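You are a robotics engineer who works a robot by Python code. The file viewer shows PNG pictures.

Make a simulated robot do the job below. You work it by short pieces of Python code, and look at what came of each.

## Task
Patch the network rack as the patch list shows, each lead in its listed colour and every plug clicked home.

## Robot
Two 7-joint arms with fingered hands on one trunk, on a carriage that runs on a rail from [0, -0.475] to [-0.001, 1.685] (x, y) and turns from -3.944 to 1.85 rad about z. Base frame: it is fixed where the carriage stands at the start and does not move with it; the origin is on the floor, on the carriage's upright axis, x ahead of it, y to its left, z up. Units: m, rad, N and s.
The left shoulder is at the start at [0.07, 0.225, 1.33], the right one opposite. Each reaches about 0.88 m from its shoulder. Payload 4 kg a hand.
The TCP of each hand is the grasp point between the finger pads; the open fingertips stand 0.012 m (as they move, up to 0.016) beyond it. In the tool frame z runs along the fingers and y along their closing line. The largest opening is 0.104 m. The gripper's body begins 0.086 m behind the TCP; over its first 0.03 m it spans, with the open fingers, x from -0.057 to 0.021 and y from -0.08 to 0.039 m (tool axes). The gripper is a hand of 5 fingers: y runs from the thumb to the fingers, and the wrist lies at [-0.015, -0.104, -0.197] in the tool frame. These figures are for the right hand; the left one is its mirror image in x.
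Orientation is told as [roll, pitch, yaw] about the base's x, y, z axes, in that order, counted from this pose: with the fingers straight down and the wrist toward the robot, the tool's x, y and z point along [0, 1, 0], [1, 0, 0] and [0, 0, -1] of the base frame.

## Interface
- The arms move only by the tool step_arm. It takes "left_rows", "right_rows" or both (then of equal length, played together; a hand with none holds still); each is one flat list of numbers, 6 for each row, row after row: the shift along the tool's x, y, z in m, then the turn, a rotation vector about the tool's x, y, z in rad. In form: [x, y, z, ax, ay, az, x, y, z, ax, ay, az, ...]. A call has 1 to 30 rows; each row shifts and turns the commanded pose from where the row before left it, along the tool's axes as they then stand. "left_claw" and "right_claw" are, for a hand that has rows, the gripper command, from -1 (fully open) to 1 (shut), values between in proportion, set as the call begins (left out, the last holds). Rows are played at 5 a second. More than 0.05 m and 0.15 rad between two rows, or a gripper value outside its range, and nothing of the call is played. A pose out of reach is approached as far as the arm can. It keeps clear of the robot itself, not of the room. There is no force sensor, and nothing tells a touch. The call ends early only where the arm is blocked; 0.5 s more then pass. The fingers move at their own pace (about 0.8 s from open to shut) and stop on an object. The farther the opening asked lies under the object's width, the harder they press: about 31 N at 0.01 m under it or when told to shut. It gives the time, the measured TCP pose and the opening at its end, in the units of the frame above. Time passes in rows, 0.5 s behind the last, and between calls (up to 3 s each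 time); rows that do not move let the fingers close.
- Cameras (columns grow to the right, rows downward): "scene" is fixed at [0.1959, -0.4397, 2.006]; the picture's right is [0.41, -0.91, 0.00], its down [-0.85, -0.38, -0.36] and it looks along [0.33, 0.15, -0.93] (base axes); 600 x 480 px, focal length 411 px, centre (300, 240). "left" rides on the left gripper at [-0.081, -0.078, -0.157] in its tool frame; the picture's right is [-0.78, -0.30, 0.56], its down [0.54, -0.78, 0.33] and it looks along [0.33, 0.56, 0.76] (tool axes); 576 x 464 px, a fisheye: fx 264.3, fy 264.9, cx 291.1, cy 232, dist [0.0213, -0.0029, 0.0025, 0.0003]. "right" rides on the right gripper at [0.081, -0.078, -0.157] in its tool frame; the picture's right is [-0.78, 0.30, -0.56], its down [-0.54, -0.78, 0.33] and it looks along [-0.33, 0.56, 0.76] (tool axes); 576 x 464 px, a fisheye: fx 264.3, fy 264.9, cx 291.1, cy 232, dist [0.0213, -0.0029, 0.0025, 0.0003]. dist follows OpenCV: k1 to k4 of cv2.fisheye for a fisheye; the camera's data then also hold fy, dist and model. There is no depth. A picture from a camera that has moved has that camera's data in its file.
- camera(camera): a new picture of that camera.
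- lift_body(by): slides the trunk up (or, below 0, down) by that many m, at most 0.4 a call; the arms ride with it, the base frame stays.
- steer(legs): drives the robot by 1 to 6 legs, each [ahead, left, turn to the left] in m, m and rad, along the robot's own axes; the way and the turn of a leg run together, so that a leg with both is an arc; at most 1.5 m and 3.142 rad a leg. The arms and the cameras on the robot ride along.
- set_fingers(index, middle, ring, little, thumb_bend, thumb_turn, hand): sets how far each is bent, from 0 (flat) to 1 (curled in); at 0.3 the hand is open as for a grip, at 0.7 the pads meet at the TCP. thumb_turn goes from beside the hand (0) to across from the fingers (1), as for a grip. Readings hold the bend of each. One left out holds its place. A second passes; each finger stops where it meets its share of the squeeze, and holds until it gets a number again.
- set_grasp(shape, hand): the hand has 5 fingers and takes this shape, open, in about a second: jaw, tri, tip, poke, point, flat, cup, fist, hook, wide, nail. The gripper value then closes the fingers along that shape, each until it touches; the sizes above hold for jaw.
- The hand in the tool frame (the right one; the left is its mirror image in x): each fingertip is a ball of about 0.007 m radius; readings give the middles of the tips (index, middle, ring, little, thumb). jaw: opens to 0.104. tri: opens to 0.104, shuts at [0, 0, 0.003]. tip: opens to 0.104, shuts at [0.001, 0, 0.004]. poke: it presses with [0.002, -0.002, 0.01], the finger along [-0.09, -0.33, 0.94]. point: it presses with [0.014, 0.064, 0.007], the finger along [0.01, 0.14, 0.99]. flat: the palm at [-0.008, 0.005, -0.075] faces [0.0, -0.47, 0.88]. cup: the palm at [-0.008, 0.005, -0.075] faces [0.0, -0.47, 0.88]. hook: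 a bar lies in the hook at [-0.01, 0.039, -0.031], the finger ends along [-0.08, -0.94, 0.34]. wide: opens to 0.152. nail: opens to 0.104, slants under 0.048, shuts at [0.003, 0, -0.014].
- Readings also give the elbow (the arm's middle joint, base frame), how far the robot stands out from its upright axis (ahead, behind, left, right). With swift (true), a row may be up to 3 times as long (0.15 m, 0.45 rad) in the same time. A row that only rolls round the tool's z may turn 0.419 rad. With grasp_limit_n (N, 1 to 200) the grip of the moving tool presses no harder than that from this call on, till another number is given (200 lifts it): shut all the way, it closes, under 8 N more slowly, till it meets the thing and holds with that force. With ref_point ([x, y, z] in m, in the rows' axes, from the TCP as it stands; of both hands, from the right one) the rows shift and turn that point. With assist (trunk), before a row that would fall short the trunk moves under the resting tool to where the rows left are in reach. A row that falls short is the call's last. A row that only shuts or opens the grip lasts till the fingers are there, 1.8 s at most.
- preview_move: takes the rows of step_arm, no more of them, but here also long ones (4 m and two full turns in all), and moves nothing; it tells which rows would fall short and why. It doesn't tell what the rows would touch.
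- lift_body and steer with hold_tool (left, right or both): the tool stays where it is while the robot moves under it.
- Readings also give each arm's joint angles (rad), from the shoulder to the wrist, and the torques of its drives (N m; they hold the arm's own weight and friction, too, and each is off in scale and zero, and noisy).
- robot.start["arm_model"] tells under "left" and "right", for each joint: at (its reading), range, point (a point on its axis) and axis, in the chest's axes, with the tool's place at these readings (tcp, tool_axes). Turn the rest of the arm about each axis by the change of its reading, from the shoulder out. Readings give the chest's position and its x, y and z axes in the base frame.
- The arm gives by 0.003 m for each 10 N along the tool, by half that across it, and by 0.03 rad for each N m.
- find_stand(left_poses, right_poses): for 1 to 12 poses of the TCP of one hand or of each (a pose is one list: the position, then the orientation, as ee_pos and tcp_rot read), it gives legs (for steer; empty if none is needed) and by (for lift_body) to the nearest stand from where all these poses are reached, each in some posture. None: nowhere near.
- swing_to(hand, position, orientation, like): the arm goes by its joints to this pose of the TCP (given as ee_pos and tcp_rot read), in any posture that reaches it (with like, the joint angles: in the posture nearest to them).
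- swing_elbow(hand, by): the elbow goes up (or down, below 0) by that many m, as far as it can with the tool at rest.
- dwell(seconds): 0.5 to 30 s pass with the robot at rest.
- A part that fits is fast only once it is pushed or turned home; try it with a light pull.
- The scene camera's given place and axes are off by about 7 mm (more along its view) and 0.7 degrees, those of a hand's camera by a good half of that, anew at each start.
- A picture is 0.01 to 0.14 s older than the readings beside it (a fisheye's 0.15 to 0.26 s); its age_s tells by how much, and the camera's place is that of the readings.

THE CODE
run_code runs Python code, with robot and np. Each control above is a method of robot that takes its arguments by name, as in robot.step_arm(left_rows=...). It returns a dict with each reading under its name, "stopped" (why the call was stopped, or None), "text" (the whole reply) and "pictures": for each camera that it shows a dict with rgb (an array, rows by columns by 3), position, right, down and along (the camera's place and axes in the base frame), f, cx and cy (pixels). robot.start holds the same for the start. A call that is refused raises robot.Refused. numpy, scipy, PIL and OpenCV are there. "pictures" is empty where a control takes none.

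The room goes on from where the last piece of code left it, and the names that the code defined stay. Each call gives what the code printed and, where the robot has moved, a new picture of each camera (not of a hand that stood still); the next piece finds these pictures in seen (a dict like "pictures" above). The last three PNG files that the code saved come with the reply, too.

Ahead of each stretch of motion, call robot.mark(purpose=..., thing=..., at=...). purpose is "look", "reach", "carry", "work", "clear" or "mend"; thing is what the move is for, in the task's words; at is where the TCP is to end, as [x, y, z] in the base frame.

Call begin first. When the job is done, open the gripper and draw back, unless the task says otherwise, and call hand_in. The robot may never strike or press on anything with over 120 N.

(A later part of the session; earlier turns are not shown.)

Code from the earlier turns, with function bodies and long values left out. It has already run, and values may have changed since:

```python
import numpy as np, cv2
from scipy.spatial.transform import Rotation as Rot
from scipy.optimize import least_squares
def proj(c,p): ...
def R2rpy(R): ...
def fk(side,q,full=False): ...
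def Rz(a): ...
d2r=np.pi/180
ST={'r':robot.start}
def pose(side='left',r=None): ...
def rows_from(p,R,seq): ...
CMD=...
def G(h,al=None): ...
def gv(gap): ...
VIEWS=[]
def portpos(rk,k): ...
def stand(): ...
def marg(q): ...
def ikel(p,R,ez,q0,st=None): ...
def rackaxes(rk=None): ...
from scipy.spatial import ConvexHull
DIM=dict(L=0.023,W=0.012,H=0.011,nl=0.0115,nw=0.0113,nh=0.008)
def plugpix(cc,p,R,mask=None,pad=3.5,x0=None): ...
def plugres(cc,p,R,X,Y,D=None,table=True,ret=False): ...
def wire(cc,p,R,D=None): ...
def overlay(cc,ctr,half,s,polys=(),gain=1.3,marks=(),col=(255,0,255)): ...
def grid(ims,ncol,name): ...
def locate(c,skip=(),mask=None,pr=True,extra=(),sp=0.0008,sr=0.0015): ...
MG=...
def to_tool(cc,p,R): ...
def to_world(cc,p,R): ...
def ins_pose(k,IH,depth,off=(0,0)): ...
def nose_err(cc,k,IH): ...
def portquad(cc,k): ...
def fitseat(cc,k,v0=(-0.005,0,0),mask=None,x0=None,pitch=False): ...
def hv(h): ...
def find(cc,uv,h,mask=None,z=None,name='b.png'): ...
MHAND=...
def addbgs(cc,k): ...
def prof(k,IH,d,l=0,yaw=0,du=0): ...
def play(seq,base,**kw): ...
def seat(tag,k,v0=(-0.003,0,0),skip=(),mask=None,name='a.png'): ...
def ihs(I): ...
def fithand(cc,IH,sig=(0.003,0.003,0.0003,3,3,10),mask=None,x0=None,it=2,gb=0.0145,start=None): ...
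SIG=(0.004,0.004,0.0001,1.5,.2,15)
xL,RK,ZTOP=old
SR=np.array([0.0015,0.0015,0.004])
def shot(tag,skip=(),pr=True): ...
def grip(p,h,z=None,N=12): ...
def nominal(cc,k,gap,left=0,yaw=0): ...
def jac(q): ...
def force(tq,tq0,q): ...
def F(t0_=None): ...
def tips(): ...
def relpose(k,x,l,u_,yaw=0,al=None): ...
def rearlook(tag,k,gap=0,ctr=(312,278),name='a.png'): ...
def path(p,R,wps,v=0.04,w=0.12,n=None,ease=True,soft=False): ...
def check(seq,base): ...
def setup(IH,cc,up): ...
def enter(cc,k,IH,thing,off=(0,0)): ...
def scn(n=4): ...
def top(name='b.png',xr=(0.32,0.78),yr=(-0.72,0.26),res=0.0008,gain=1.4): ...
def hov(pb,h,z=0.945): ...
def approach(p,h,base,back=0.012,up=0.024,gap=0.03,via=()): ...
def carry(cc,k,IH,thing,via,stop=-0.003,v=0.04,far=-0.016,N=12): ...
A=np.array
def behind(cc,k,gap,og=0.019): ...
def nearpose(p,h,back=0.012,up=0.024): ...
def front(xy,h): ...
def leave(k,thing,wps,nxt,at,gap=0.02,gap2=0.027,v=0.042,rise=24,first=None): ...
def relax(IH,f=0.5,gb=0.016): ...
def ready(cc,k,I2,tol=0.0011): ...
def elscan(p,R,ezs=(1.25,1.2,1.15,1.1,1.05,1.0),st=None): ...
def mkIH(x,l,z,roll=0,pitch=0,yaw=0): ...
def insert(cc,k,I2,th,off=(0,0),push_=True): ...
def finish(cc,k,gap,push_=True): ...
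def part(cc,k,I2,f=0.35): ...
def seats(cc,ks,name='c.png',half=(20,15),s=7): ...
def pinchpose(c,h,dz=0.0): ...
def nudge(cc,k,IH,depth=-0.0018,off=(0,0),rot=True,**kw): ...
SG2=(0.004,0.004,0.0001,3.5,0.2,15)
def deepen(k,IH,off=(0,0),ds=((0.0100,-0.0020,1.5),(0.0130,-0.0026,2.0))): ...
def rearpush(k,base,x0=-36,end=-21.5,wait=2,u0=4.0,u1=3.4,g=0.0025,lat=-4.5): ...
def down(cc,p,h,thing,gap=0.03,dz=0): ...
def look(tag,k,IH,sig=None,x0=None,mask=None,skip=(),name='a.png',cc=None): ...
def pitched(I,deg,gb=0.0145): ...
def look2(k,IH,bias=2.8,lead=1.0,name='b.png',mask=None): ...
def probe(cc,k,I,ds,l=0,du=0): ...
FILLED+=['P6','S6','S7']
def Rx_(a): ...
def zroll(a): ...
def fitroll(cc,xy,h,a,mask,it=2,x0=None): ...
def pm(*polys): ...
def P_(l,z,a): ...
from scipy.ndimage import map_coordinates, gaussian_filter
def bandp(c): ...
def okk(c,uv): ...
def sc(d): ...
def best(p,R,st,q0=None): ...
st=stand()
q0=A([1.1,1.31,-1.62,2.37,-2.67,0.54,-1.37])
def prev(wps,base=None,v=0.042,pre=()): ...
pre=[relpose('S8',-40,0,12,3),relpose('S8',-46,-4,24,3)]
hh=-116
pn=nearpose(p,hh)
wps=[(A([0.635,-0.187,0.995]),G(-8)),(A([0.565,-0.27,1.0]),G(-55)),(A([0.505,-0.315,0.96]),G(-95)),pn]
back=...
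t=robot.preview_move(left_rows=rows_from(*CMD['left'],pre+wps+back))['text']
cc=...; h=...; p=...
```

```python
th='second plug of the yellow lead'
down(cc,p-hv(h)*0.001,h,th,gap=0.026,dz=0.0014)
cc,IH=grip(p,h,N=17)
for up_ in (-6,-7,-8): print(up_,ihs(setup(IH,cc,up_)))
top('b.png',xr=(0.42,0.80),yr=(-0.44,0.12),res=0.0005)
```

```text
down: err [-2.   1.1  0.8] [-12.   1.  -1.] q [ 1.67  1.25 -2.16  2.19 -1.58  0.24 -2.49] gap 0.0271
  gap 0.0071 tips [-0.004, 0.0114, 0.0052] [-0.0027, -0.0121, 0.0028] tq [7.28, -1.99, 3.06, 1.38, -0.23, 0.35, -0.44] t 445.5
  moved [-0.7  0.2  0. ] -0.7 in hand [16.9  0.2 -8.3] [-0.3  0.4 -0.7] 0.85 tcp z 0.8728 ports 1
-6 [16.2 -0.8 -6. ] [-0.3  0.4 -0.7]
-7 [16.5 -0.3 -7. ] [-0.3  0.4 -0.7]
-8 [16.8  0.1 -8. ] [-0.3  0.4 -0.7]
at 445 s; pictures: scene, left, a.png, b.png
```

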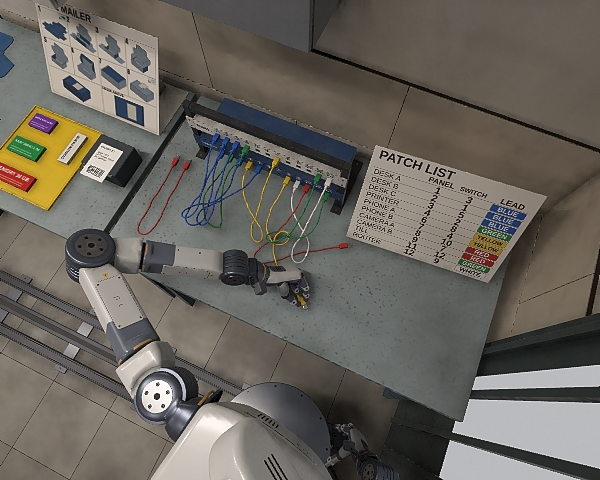

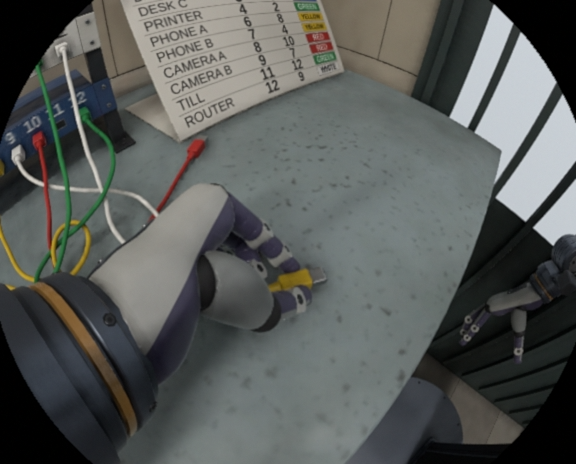

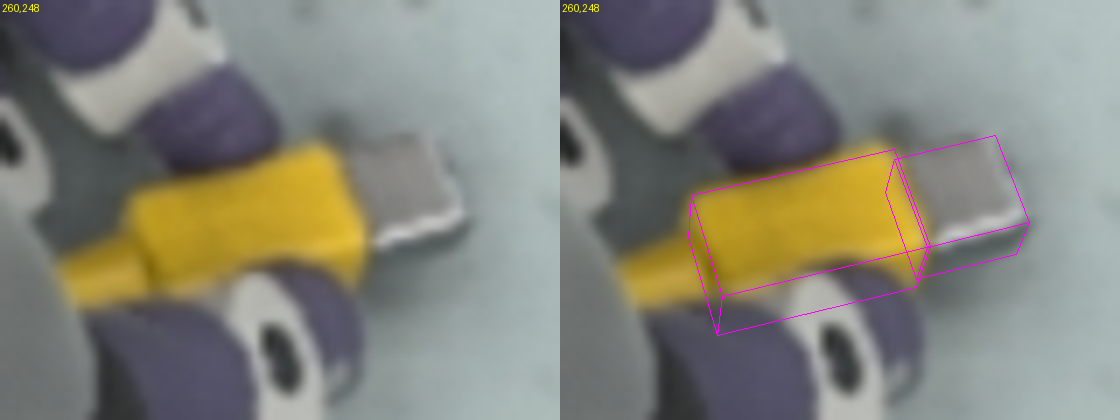

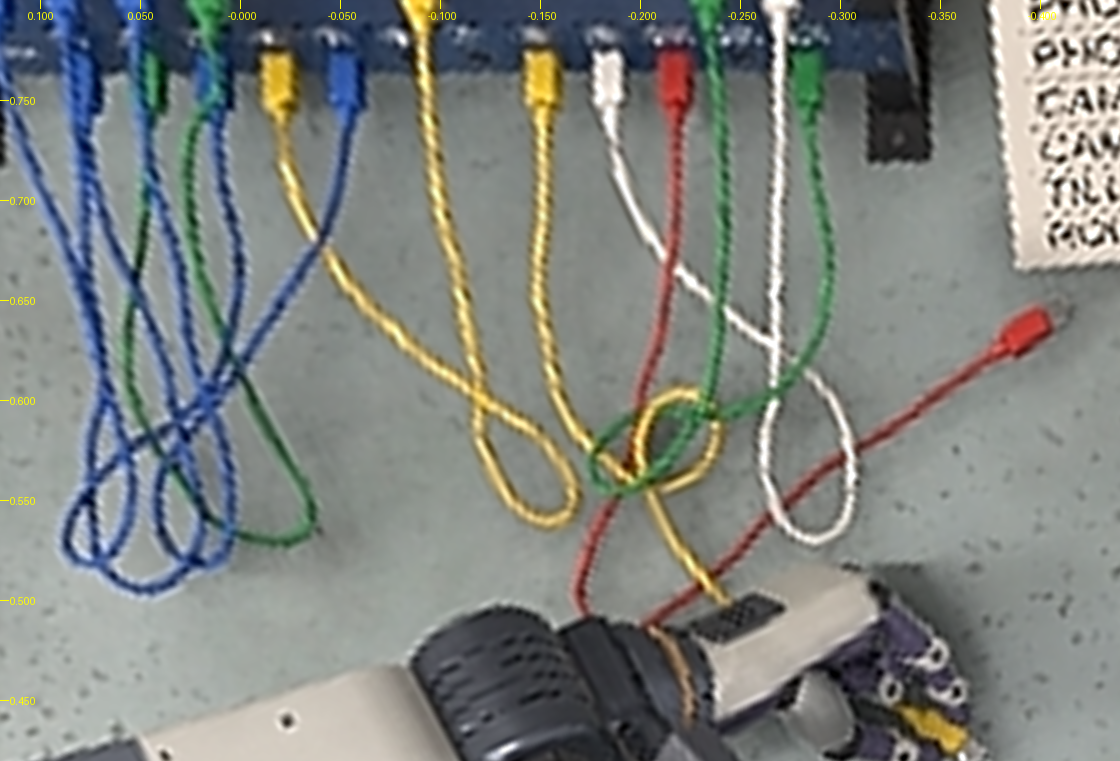

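```python
k='P6'; th='yellow lead, panel port 6'
I0=mkIH(14.3,-0.7,-7.4,yaw=-0.7); print(ihs(I0)); p0,R0=CMD['left']
via=[(p0+[0.005,0.006,0.03],G(-116)),(A([0.505,-0.31,0.965]),G(-92)),(A([0.548,-0.235,1.02]),G(-52)),(A([0.595,-0.14,1.048]),G(-14)),(A([0.655,-0.108,1.036]),G(0))]
carry(cc,k,I0,th,via,N=15,stop=-0.005)
cc,I2=look('pre',k,I0,sig=SG2,name='b.png'); print('dpitch',cc['dpitch'])
d,w=nose_err(cc,k,I2)
okk_=len(cc['obs'])>=2 and np.abs(d[1:]).max()<0.006 and abs(cc['dpitch'])<5
if okk_:
    nudge(cc,k,I2); cc,I2=look('pre',k,I2,sig=SG2,name='b.png'); print('dpitch',cc['dpitch'])
    if ready(cc,k,I2,0.0013) and cc['dpitch']>-3: cc,v=insert(cc,k,I2,th,off=part(cc,k,I2,0.25))
```

```text
[14.3 -0.7 -7.4] [-0.   0.  -0.7]
  carry rows 24 q [ 1.76  0.96 -1.8   1.7  -2.37  1.67 -0.44] gap 0.0071 t 450.4
  in hand [16.1  0.7 -5.9] [-3.   0.   4.3] fit 0.86 shift [-2.4  0.2  0. ] | free [16.1  0.7 -5.9] [-3.5  0.1  4.2] | tips [-1.  10.4  5.3] [ -1.8 -13.4   3.6] gap 0.0071
  nose (in,left,up) mm [-3.6 -0.4 -4. ] rot deg [-3.2 -0.   4.7] free nose [-3.6 -0.5 -4.1] ports 5 t 450.4
dpitch 0.12570604168826885
  in hand [16.3  0.4 -5.7] [-6.2 -0.2  4.2] fit 1.39 shift [-0.3 -0.3 -0. ] | free [16.1 -0.1 -4.7] [-6.8 -4.8  2. ] | tips [-1.  10.4  5.3] [ -1.8 -13.4   3.6] gap 0.0071
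  nose (in,left,up) mm [-2.1 -0.5  0.3] rot deg [-3.2 -0.   0.1] free nose [-2.3 -1.5  2.3] ports 6 t 451.4
dpitch -4.495506470599309
at 452 s; pictures: scene, left, b.png
```

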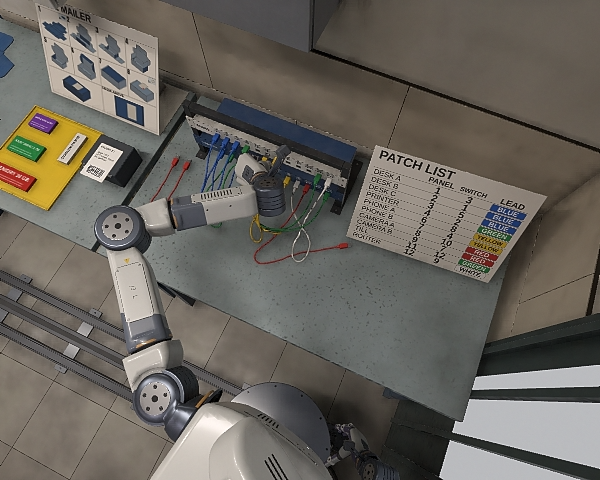

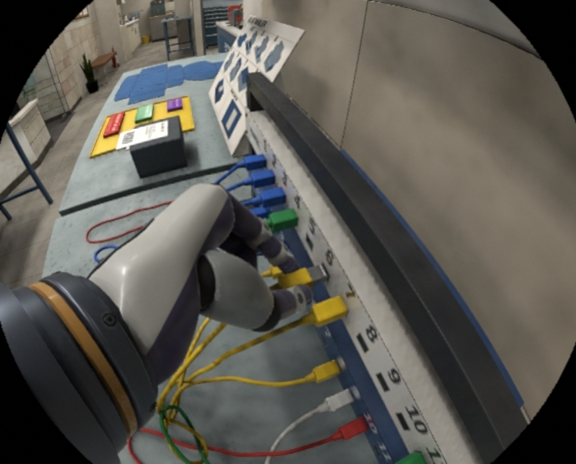

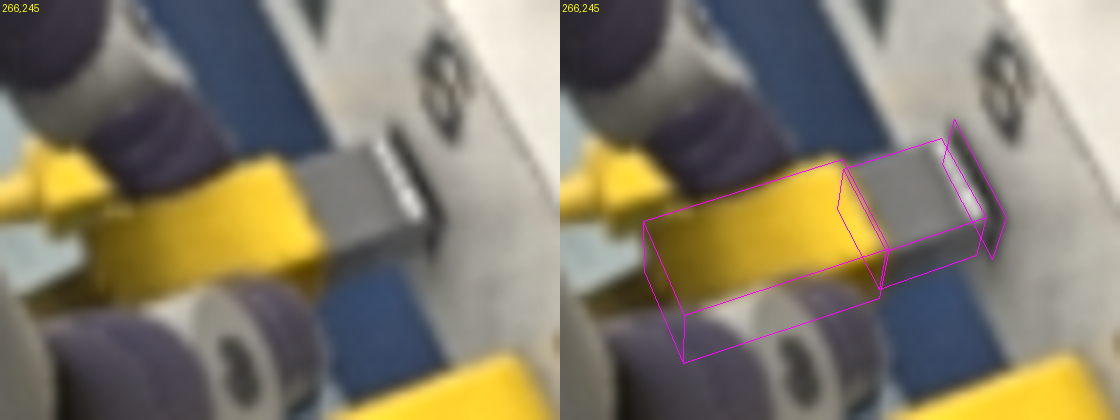

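```python
MB=MG|pm([(255,255),(280,255),(285,272),(284,279),(255,285)],[(305,297),(345,290),(345,320),(305,320)])
I1=mkIH(16.1,0.6,-5.9,roll=-3,yaw=4.3)
cc,I2=look('pre',k,I1,sig=SG2,mask=MB,x0=-0.019,name='b.png'); print('dpitch',cc['dpitch'],SG2,SIG)
if ready(cc,k,I2,0.0011) and cc['dpitch']>-3: cc,v=insert(cc,k,I2,th,off=part(cc,k,I2,0.25))
```

```text
in hand [16.2  0.5 -5.8] [-2.9 -0.1  1.9] fit 0.94 shift [-0.1  0.5 -0. ] | free [15.8 -0.6 -3.7] [-3.9 -9.3 -0.6] | tips [-1.  10.4  5.3] [ -1.8 -13.4   3.6] gap 0.0071
  nose (in,left,up) mm [-2.2 -0.7  0.1] rot deg [ 0.1 -0.1 -2.1] free nose [-2.9 -2.4  4.1] ports 6 t 451.4
dpitch -9.044182722552128 (0.004, 0.004, 0.0001, 3.5, 0.2, 15) (0.004, 0.004, 0.0001, 1.5, 0.2, 15)
at 456 s; pictures: b.png
```

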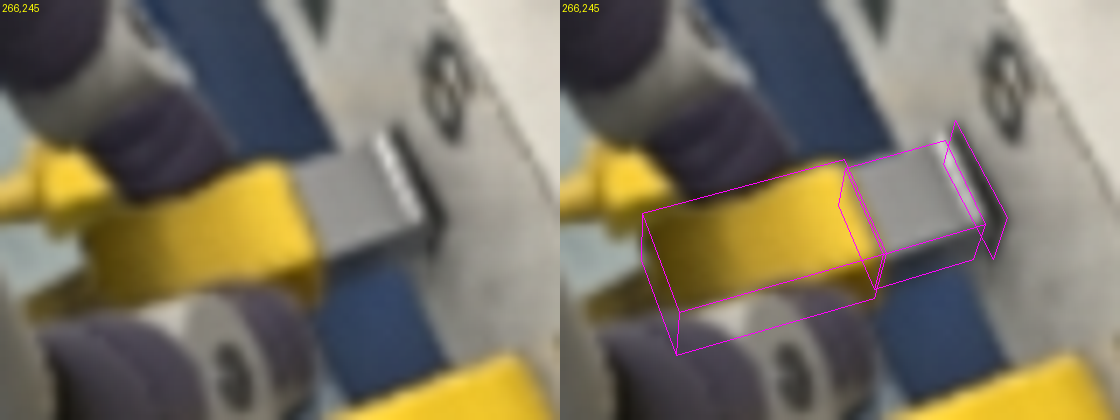

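```python
print([(i,v['tag']) for i,v in enumerate(VIEWS)][-6:])
grid([overlay(v,(300,278),(36,22),9,gain=1.7) for v in VIEWS[-4:]],2,'a.png')
```

```text
[(206, 'pushed'), (207, 'near'), (208, 'shut'), (209, 'pre'), (210, 'pre'), (211, 'pre')]
at 456 s; pictures: a.png
```

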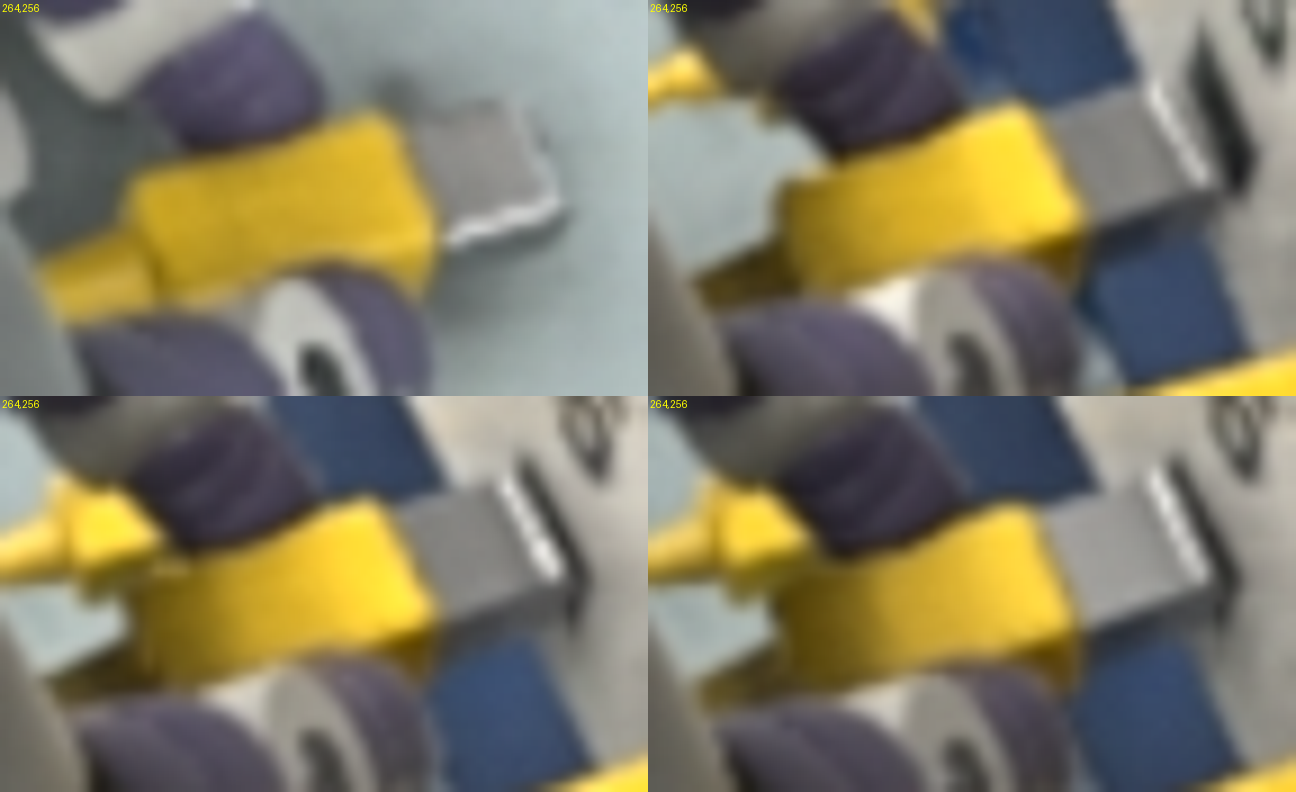

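```python
def plugmask(cc,k,d=3):
    u,n,up=rackaxes(); c=A([portpos(RK,k)+n*x+u*y+up*z for x in(0,-0.024) for y in(-.0062,.0062) for z in(-.0051,.0051)]+[portpos(RK,k)-n*0.04])
    uv=proj(cc,c); m=np.zeros((464,576),np.uint8); cv2.fillConvexPoly(m,np.round(uv[ConvexHull(uv).vertices]).astype(np.int32),1)
    return cv2.dilate(m,np.ones((2*d-1,2*d-1),np.uint8))>0
def freefit(cc,k,I,others=()):
    m=MG.copy()
    for o in others: m|=plugmask(cc,o,2)
    addbgs(cc,k); I3,e,v=fithand(cc,I,(0.003,0.003,0.0001,4,25,15),mask=m,x0=-0.022,it=2); return I3,e,m
ims=[]
for i in (209,210,211):
    c=locate(VIEWS[i],skip=tuple(FILLED)+(k,),mask=MHAND,pr=False,sp=0.001,sr=SR)
    for pp_ in (0,-8,-16):
        I3,e,m=freefit(c,k,pitched(mkIH(16.1,0.2,-5.9,roll=-3,yaw=2),pp_),('S4','P7'))
        print(i,pp_,ihs(I3),round(e,2),(nose_err(c,k,I3)[0]*1000).round(1))
    ims.append(overlay(c,(302,277),(36,24),8,wire(c,*to_world(c,*I3))+[portquad(c,k)],gain=1.6))
grid(ims,2,'a.png')
print('S8 reference'); 
for i in (201,202):
    c=locate(VIEWS[i],skip=tuple(FILLED),mask=MHAND,pr=False,sp=0.001,sr=SR)
    I3,e,m=freefit(c,'S8',mkIH(14,-0.9,-7.6,yaw=-5.6)); print(VIEWS[i]['tag'],ihs(I3),round(e,2))
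```

```text
209 0 [16.1  0.7 -5.9] [-3.5 -0.1  4. ] 0.88 [-3.6 -0.5 -4. ]
209 -8 [16.1  0.7 -5.9] [-3.6 -0.1  4. ] 0.87 [-3.6 -0.5 -4. ]
209 -16 [16.3 -0.8 -2.8] [ -4.2 -10.8  -0.8] 0.88 [-3.5 -2.9  1.4]
210 0 [16.1  0.  -4.9] [-6.  -3.9  2.2] 0.9 [-2.3 -1.3  1.9]
210 -8 [16.1  0.  -4.9] [-6.  -4.   2.1] 0.9 [-2.3 -1.3  1.9]
210 -16 [16.1  0.  -4.9] [-6.  -4.   2.1] 0.9 [-2.3 -1.3  1.9]
211 0 [15.7 -0.8 -3.4] [ -4.2 -10.5  -0.7] 0.82 [-3.  -2.6  4.6]
211 -8 [15.7 -0.8 -3.4] [ -4.1 -10.5  -0.7] 0.82 [-3.  -2.6  4.6]
211 -16 [15.7 -0.8 -3.4] [ -4.2 -10.6  -0.7] 0.82 [-3.  -2.6  4.7]
S8 reference
pre [14.  -0.5 -8.4] [-0.5  3.3 -4.4] 0.75
pre [14.  -0.8 -7.8] [ 0.5  0.7 -5.8] 0.66
at 456 s; pictures: a.png
```

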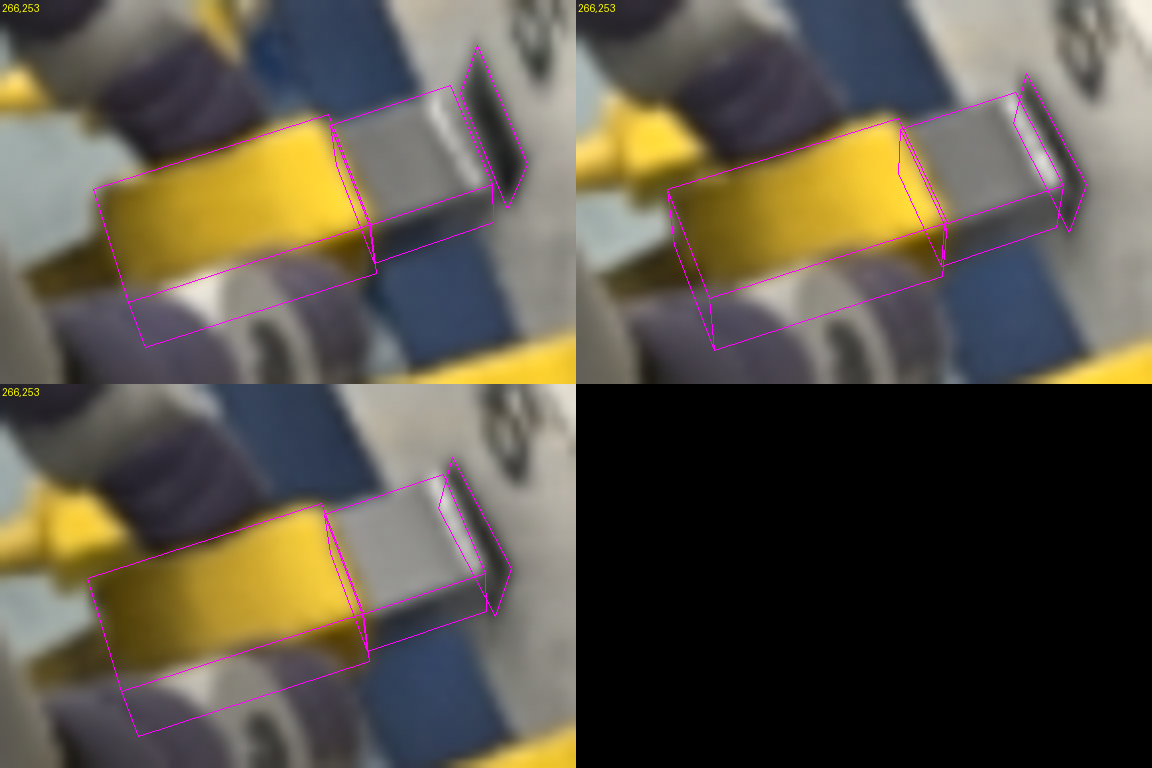

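```python
u,n,up=rackaxes(); print(u,n,RK,portpos(RK,'P6'))
def face(k,l,z,x=0): return portpos(RK,k)-u*l/1000+up*z/1000+n*x/1000
for i in (206,209,210,211,202):
    c=locate(VIEWS[i],skip=tuple(FILLED)+(k,),mask=MHAND,pr=False,sp=0.001,sr=SR); g=np.asarray(c['rgb'],float)[...,0]; out=[]
    for l in (35,25,15,-15,-50,-65,-80,-95,-110):
        zs=np.arange(-30,-6,0.1); uv=proj(c,A([face('P6',l,z) for z in zs])); 
        if uv.min()<2 or uv[:,1].max()>460: continue
        v=map_coordinates(g,uv.T[::-1],order=3); dv=np.gradient(gaussian_filter(v,5)); j=dv.argmax(); out.append((l,round(zs[j],1),round(v[min(j+40,len(v)-1)])))
    print(i,out)
c=locate(VIEWS[207],skip=tuple(FILLED),mask=MHAND,pr=False,sp=0.001,sr=SR)
overlay(VIEWS[207],(60,90),(70,70),7,gain=1.5).save('a.png')
```

```text
[ 0.00213386 -0.99999772  0.        ] [0.99999772 0.00213386 0.        ] [ 7.40160771e-01 -1.21084447e-01  1.01333174e+00  2.13386442e-03
  3.10720289e-02  8.52564931e-02  6.80525797e-05] [ 0.74012762 -0.10554847  1.01333174]
206 [(35, np.float64(-15.1), 128), (25, np.float64(-15.2), 126), (15, np.float64(-14.4), 133), (-15, np.float64(-12.6), 161), (-50, np.float64(-15.1), 104), (-65, np.float64(-15.2), 122), (-80, np.float64(-14.9), 125), (-95, np.float64(-14.9), 125), (-110, np.float64(-14.8), 121)]
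209 [(35, np.float64(-15.7), 125), (25, np.float64(-14.8), 119), (15, np.float64(-14.3), 111), (-15, np.float64(-14.8), 87), (-50, np.float64(-14.7), 113), (-65, np.float64(-14.6), 136), (-80, np.float64(-14.3), 128), (-95, np.float64(-14.7), 125), (-110, np.float64(-14.6), 123)]
210 [(35, np.float64(-15.4), 115), (25, np.float64(-14.7), 127), (15, np.float64(-12.9), 119), (-15, np.float64(-13.9), 93), (-50, np.float64(-14.9), 121), (-65, np.float64(-14.9), 136), (-80, np.float64(-14.7), 135), (-95, np.float64(-14.7), 133), (-110, np.float64(-14.5), 130)]
211 [(35, np.float64(-13.9), 107), (25, np.float64(-14.9), 118), (15, np.float64(-12.8), 107), (-15, np.float64(-14.1), 85), (-50, np.float64(-15.0), 113), (-65, np.float64(-14.8), 127), (-80, np.float64(-14.8), 125), (-95, np.float64(-14.7), 122), (-110, np.float64(-14.6), 120)]
202 [(35, np.float64(-15.3), 131), (25, np.float64(-14.3), 138), (15, np.float64(-14.8), 137), (-15, np.float64(-12.9), 167), (-50, np.float64(-15.0), 109), (-65, np.float64(-15.0), 130), (-80, np.float64(-14.8), 131), (-95, np.float64(-14.7), 133), (-110, np.float64(-14.9), 129)]
at 456 s; pictures: a.png
```

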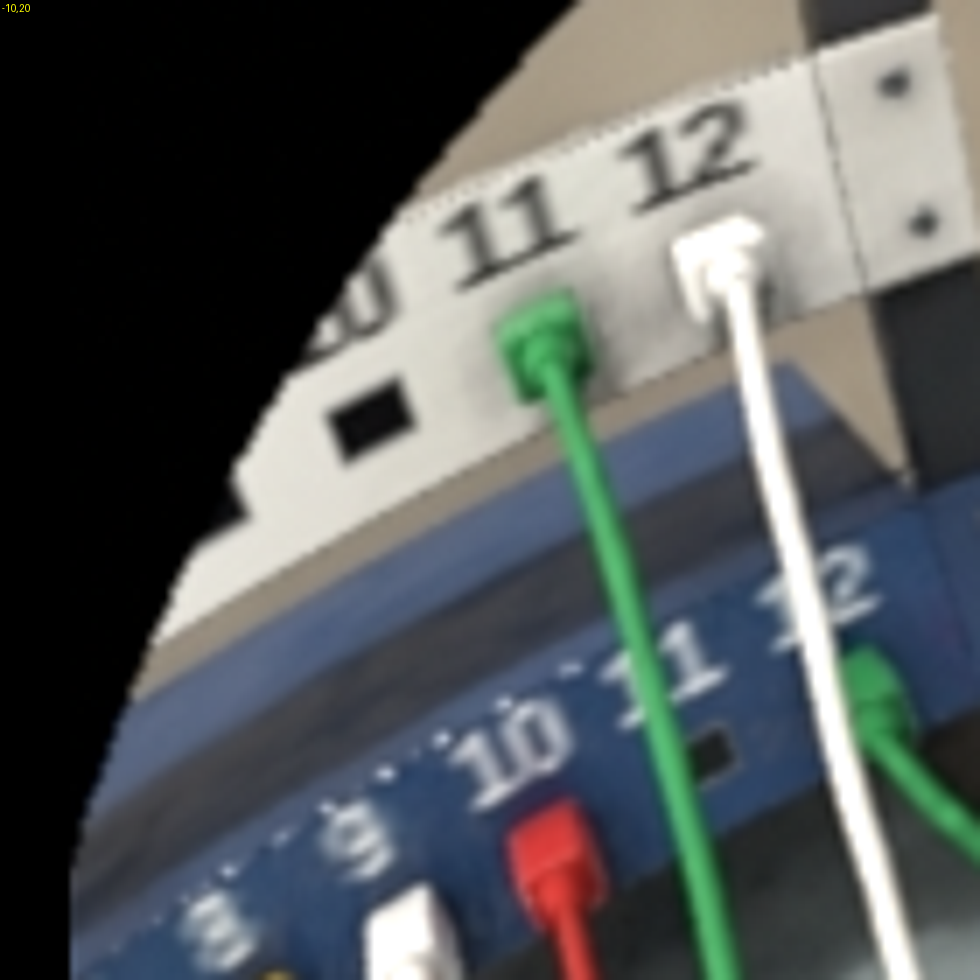

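```python
Rl=Rz(RK[3])@mkIH(0,0,0,roll=-3,yaw=1)[1].T
def Q(x,l,z,R=None): return (face(k,l,z,x),Rl if R is None else R)
print(((cc['tool'][0]-portpos(RK,k))*1000).round(1))
robot.mark(purpose='mend',thing='yellow lead plug, tipped in the pinch',at=[float(a) for a in Q(-21,12,-10.8)[0]])
seq=[Q(-33,6,0),Q(-33.5,12,-16),Q(-31,12,-26.5),Q(-21.5,12,-26.5),Q(-21,12,-22),Q(-21,12,-16),Q(-21.5,12,-12),Q(-22,12,-10.8),Q(-22,12,-10.8)]
check(seq,cc['tool']); play(seq,cc['tool'],left_claw=1.0,grasp_limit_n=16)
cc=shot('under',skip=(k,),pr=True); print('tcp rel',((cc['tool'][0]-portpos(RK,k))*1000).round(1),F(),tips(),ST['r']['left_finger_gap'])
overlay(cc,(302,277),(45,34),12,gain=1.6).save('a.png')
```

```text
[-30.4   0.1   5.9]
  locate ['P5', 'P8', 'P9', 'P10'] [ 0.4 -0.6  0.2 -0.  -0.2 -1.2] rms 0.23 tcp [ 0.72   -0.0926  1.0021]
tcp rel [-20.1  13.  -11.3] [-0.7 -0.5  3.6] (array([-1.3, 11.3,  3.4]), array([ -0.1, -14.2,   3.7])) 0.0081
at 459 s; pictures: scene, left, a.png
```

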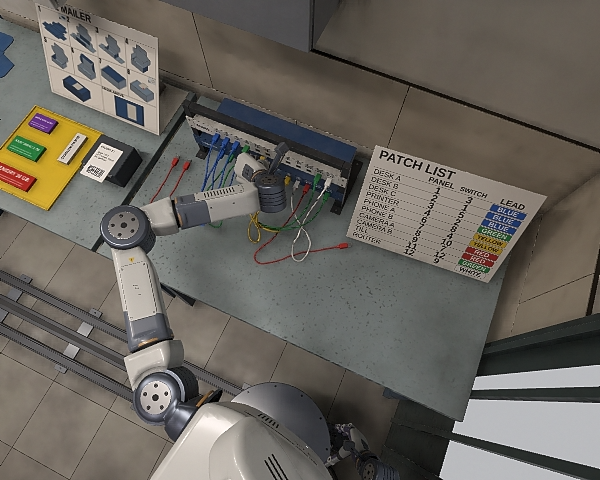

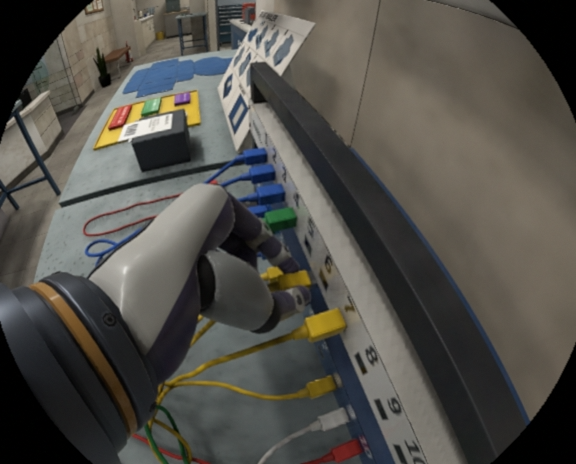

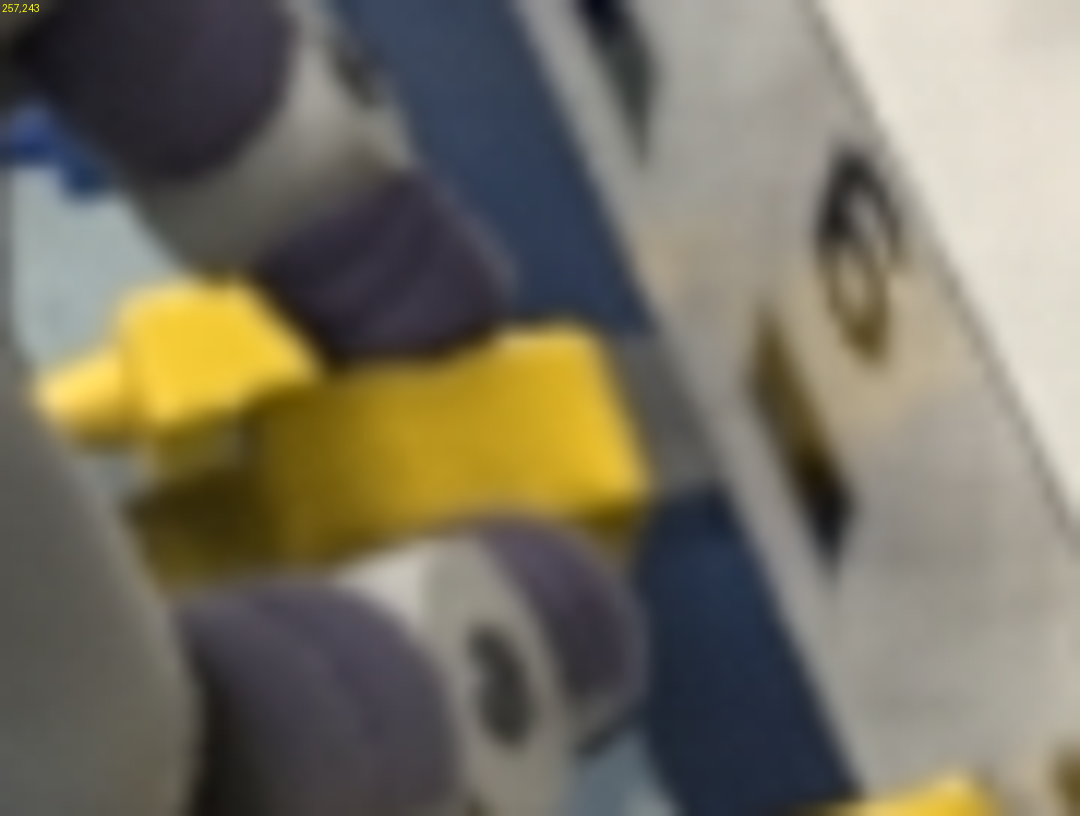

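```python
poly=proj(cc,A([face(k,l,-15.9) for l in np.linspace(60,-40,11)]+[face(k,-40,25),face(k,60,25)]))
MU=MG|pm(np.round(poly))|plugmask(cc,'S4',2)|pm([(257,292),(284,290),(296,284),(306,286),(312,296),(312,312),(257,312)])
addbgs(cc,k); pt,Rt=cc['tool']; ims=[]
def edgefit(pitch,roll):
    def T_(v):
        R=Rz(RK[3]+v[2]*d2r)@Rot.from_rotvec([0,pitch*d2r,0]).as_matrix()@Rx_(roll)
        # top of the nose touches the panel's underside
        s_=(-v[0]/1000) if pitch>=0 else DIM['nl']-0.001
        z=-14.7-1000*max((R@A([s_,y,DIM['nh']/2]))[2] for y in(-.005,.005))
        return face(k,v[1],z,v[0]),R
    v=A([-4.5,11.,-3.])
    for it in range(2):
        X,Y=plugpix(cc,*T_(v),MU,x0=-0.024)
        s=least_squares(lambda v:plugres(cc,*T_(v),X,Y,table=False),v,loss='soft_l1',max_nfev=25,diff_step=0.02); v=s.x
    return T_(v),v,np.sqrt(np.mean(s.fun**2))
for pitch,roll in ((0,0),(3,0),(6,0),(-3,0),(3,-6),(3,6)):
    T,v,e=edgefit(pitch,roll); I=to_tool(cc,*T); print(pitch,roll,v.round(1),round(e,3),ihs(I))
    if (pitch,roll) in((0,0),(3,0),(6,0),(3,-6)): ims.append(overlay(cc,(298,279),(34,22),9,wire(cc,*T),gain=1.7))
grid(ims,2,'a.png')
```

```text
0 0 [-4.9 12.6 -2.4] 0.579 [15.1 -0.6 -7.3] [-2.9 -0.1 -1.3]
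3 0 [-5.3 12.4 -2.6] 0.56 [14.8 -0.7 -7. ] [-2.9  2.9 -1.6]
6 0 [-5.7 12.2 -3.2] 0.541 [14.4 -0.9 -6.7] [-2.8  5.9 -2.2]
-3 0 [-4.5 12.9 -2.2] 0.602 [15.6 -0.2 -7.9] [-3.  -3.1 -1. ]
3 -6 [-5.1 12.2 -5.3] 0.627 [15.  -1.  -7.5] [-8.8  3.1 -4.1]
3 6 [-5.2 13.2 -0.2] 0.603 [14.8  0.  -7.6] [3.  3.  0.7]
at 459 s; pictures: a.png
```

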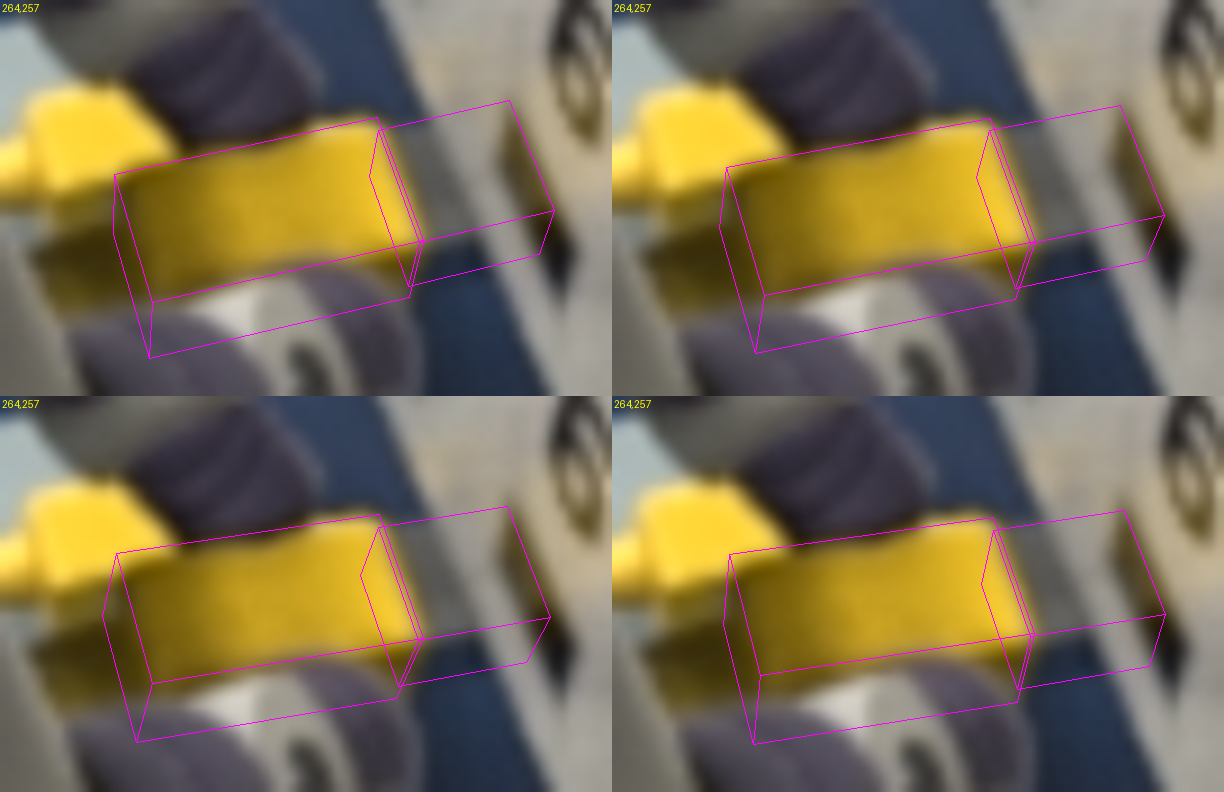

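```python
T,v,e=edgefit(3,0); Ie=to_tool(cc,*T); pt,Rt=cc['tool']
Ia=pitched(Ie,-3.5); Rh=Rz(1.2*d2r)@Rt
def TP(I,R,x,l,z): return (face(k,l,z,x)-R@(I[0]+I[1][:,0]*DIM['nl']),R)
base=(0.6*pt+0.4*CMD['left'][0],Rt)
robot.mark(purpose='carry',thing=th,at=[float(a) for a in ins_pose(k,Ia,0.012)[0]])
seq=[(base[0]-n*0.0105-up*0.001,Rt),TP(Ia,Rh,-4.5,8,-13),TP(Ia,Rh,-4,1.5,-2),TP(Ia,Rh,-2.8,-0.4,0.8)]
check(seq,base); play(seq,base)
cc=shot('pre',skip=(k,),pr=False); addbgs(cc,k); m=MG|plugmask(cc,'S4',2)|plugmask(cc,'P7',2)
I2,e,v=fithand(cc,pitched(Ie,-4),(0.002,0.002,0.0001,2,0.2,10),mask=m,x0=-0.022,it=2)
I2b=pitched(I2,-1.8); d,w=nose_err(cc,k,I2b)
print(ihs(I2),round(e,2),'nose',(d*1000).round(1),(w/d2r).round(1),'tcp',((cc['tool'][0]-portpos(RK,k))*1000).round(1))
grid([overlay(cc,(306,275),(40,30),7,gain=1.6),overlay(cc,(306,275),(40,30),7,wire(cc,*to_world(cc,*I2))+[portquad(cc,k)],gain=1.6)],2,'b.png'); cpre=cc
if e<1.2 and np.abs(d[1:]).max()<0.003 and d[0]<-0.0008 and np.abs(w).max()<5*d2r:
    robot.mark(purpose='work',thing=th,at=[float(a) for a in relpose(k,-31,0,3.3)[0]])
    R=cc['tool'][1]; seq=[TP(I2b,R,-1.8,-0.3,0.8)]*(2 if np.hypot(d[1]+.0003,d[2]-.0008)>0.0013 else 1)+[TP(I2b,R,-0.3,-0.1,0.2),TP(I2b,R,1.2,0.1,-0.6),TP(I2b,R,3.2,0,-0.6),prof(k,I2,0.0065,-0.001,0.6,-0.0003)]
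    play(seq,cc['tool'],left_claw=1.0); cc,v=seat('enter',k,(-0.008,0,0)); print('  F',F(),tips())
```

```text
[15.9 -0.5 -5.1] [-5.5 -1.   1.5] 0.99 nose [-2.4  1.2  2.1] [-2.6 -2.8  1.4] tcp [-30.3   1.1   6.2]
  seat P6 gap mm 6.8 left 0.9 yaw -5.2 fit 1.16
  tcp rel port [-23.    0.    7.3] cmd [-21.3  -0.6   5.1] tq [-1.18, -0.08, -0.07] gap 0.0072
  F [ 1.  -0.7  1.9] (array([-1.6, 11.1,  4.3]), array([ -1.8, -12. ,   2.6]))
at 462 s; pictures: scene, left, b.png, a.png
```

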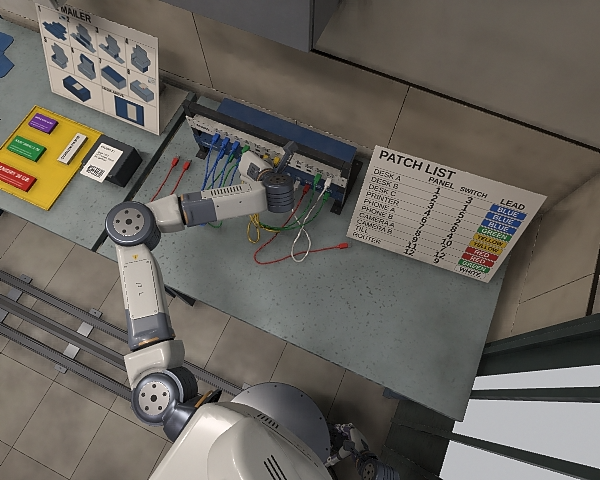

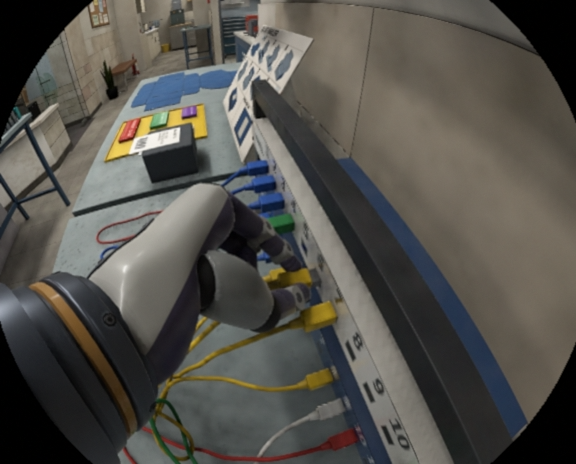

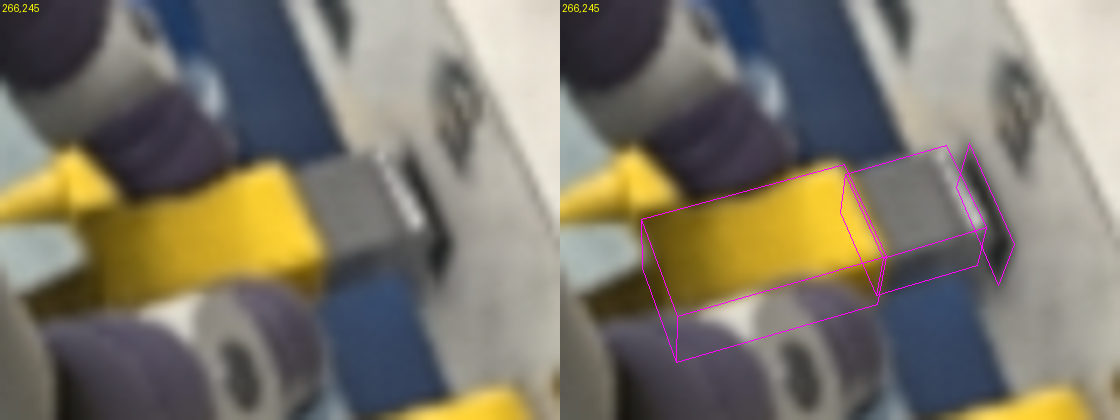

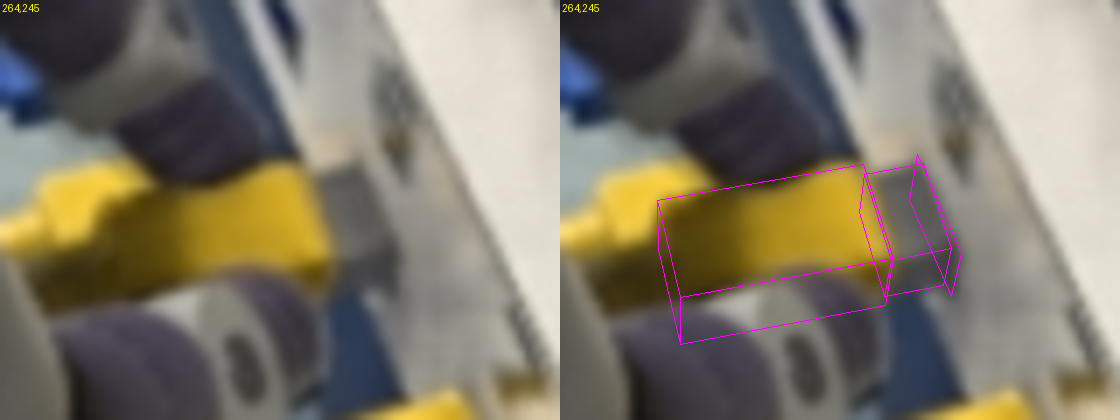

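```python
I3=mkIH(15.9,-0.5,-5.6,roll=-4,yaw=0)
cc,v=deepen(k,I3,(0,0),ds=((0.0098,-0.0020,1.5),(0.0122,-0.0026,2.0)))
if -v[0]<0.0076: cc=finish(cc,k,-v[0])
```

```text
seat P6 gap mm 5.8 left -0.0 yaw -1.5 fit 1.33
  tcp rel port [-20.2  -2.1   8.4] cmd [-15.7  -2.6   5.6] tq [-1.58, -1.0, 0.05] gap 0.0081
  F [ 6.9 -1.1  0.4] (array([-1. , 12.1,  4.4]), array([ -1.8, -12. ,   2.6]))
  tcp rel port [-39.2  -0.7   3.7] cmd [-40.8  -0.    4. ] F [-1.9 -0.6  1.7] tips (array([ 0. , 17.1,  3.8]), array([  0. , -17.7,   3. ])) gap 0.0209 ports 5
  seat P6 gap mm 5.5 left -0.3 yaw -1.3 fit 1.52
  tcp rel port [-31.1  -2.    6.2] cmd [-20.5  -4.5   3.4] F [16.9 -2.2 -0.1] tips (array([-1. ,  8.4,  3.2]), array([ 2. , -6.8,  1.9])) gap 0.0072 ports 5
  seat P6 gap mm 0.2 left 0.1 yaw -0.8 fit 1.05
at 467 s; pictures: scene, left, a.png
```

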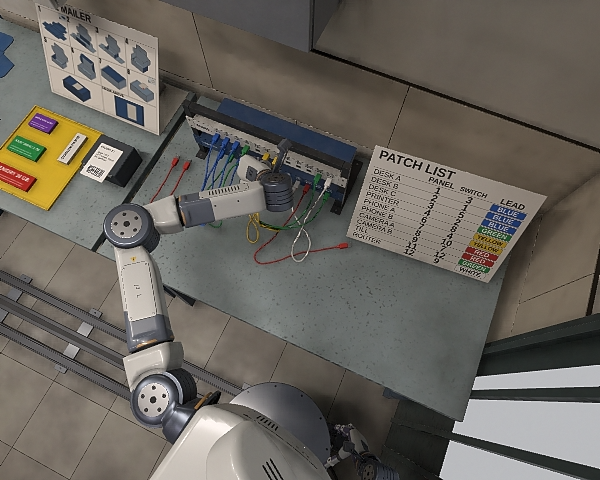

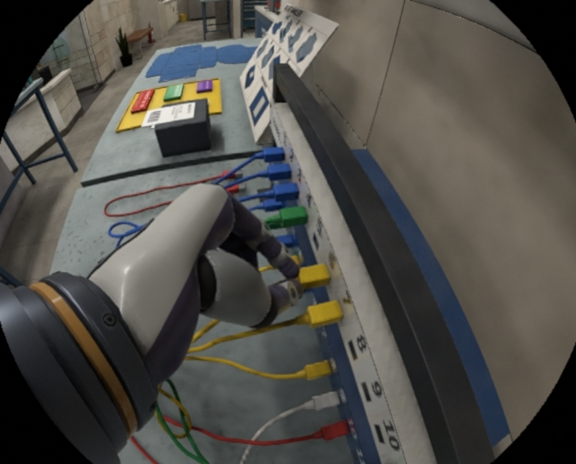

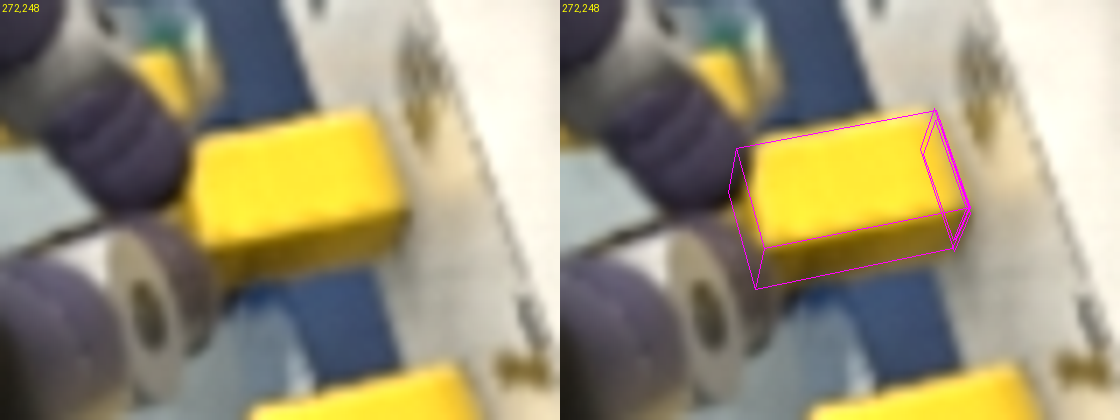

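```python
FILLED.append('P6')
top('b.png',xr=(0.42,0.80),yr=(-0.44,0.30),res=0.0006)
```

```text
at 467 s; pictures: b.png
```

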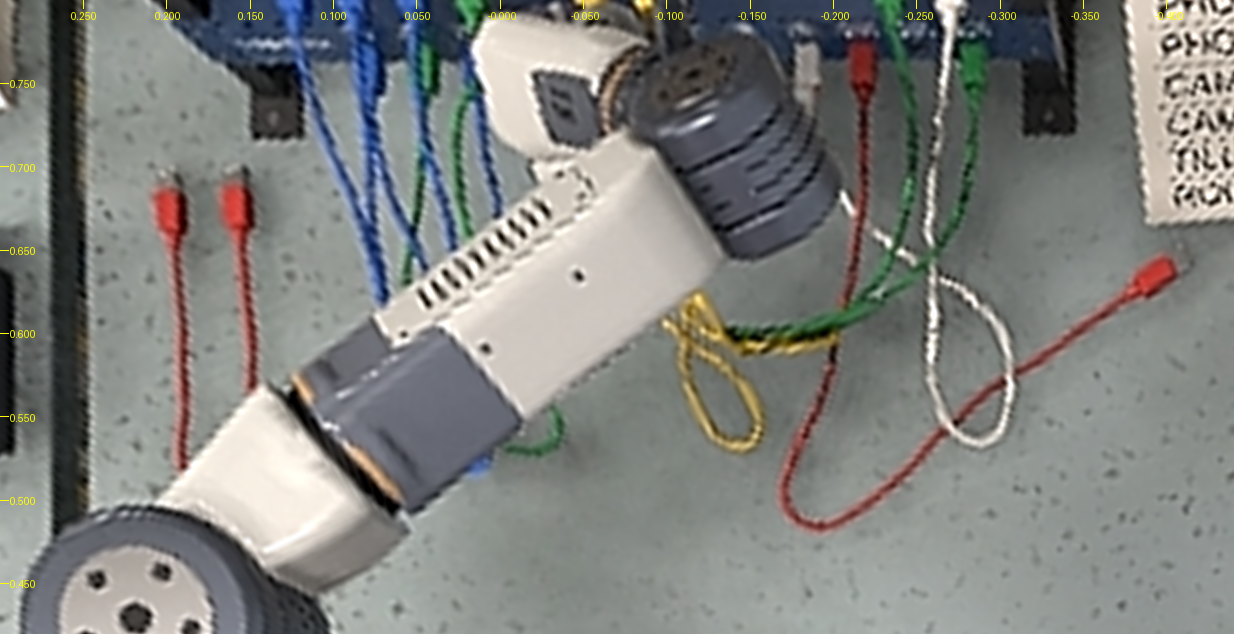

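```python
robot.mark(purpose='work',thing='yellow lead, light pull at panel port 6',at=[float(a) for a in relpose(k,-36,0,4,3)[0]])
play([relpose(k,-29,-1.5,3.6,3),relpose(k,-34,0,4,3),relpose(k,-37.5,0,4,3)],CMD['left'],left_claw=gv(0.001),grasp_limit_n=14)
cc=rearlook('pull',k,gap=0.0); addbgs(cc,k); fitseat(cc,k,(-0.001,0,0),mask=MG)
print(seats(cc,['P4','P7','S8','S9','S10']))
```

```text
tcp rel port [-36.3   0.1   5.3] cmd [-37.5  -0.    4. ] F [-4.5  0.3  0.7] tips (array([-1.2,  7.6,  3.3]), array([-1. , -9.3,  1.7])) gap 0.007 ports 5
  seat P6 gap mm 0.6 left 0.1 yaw -0.6 fit 1.26
None
at 468 s; pictures: scene, left, a.png, c.png
```

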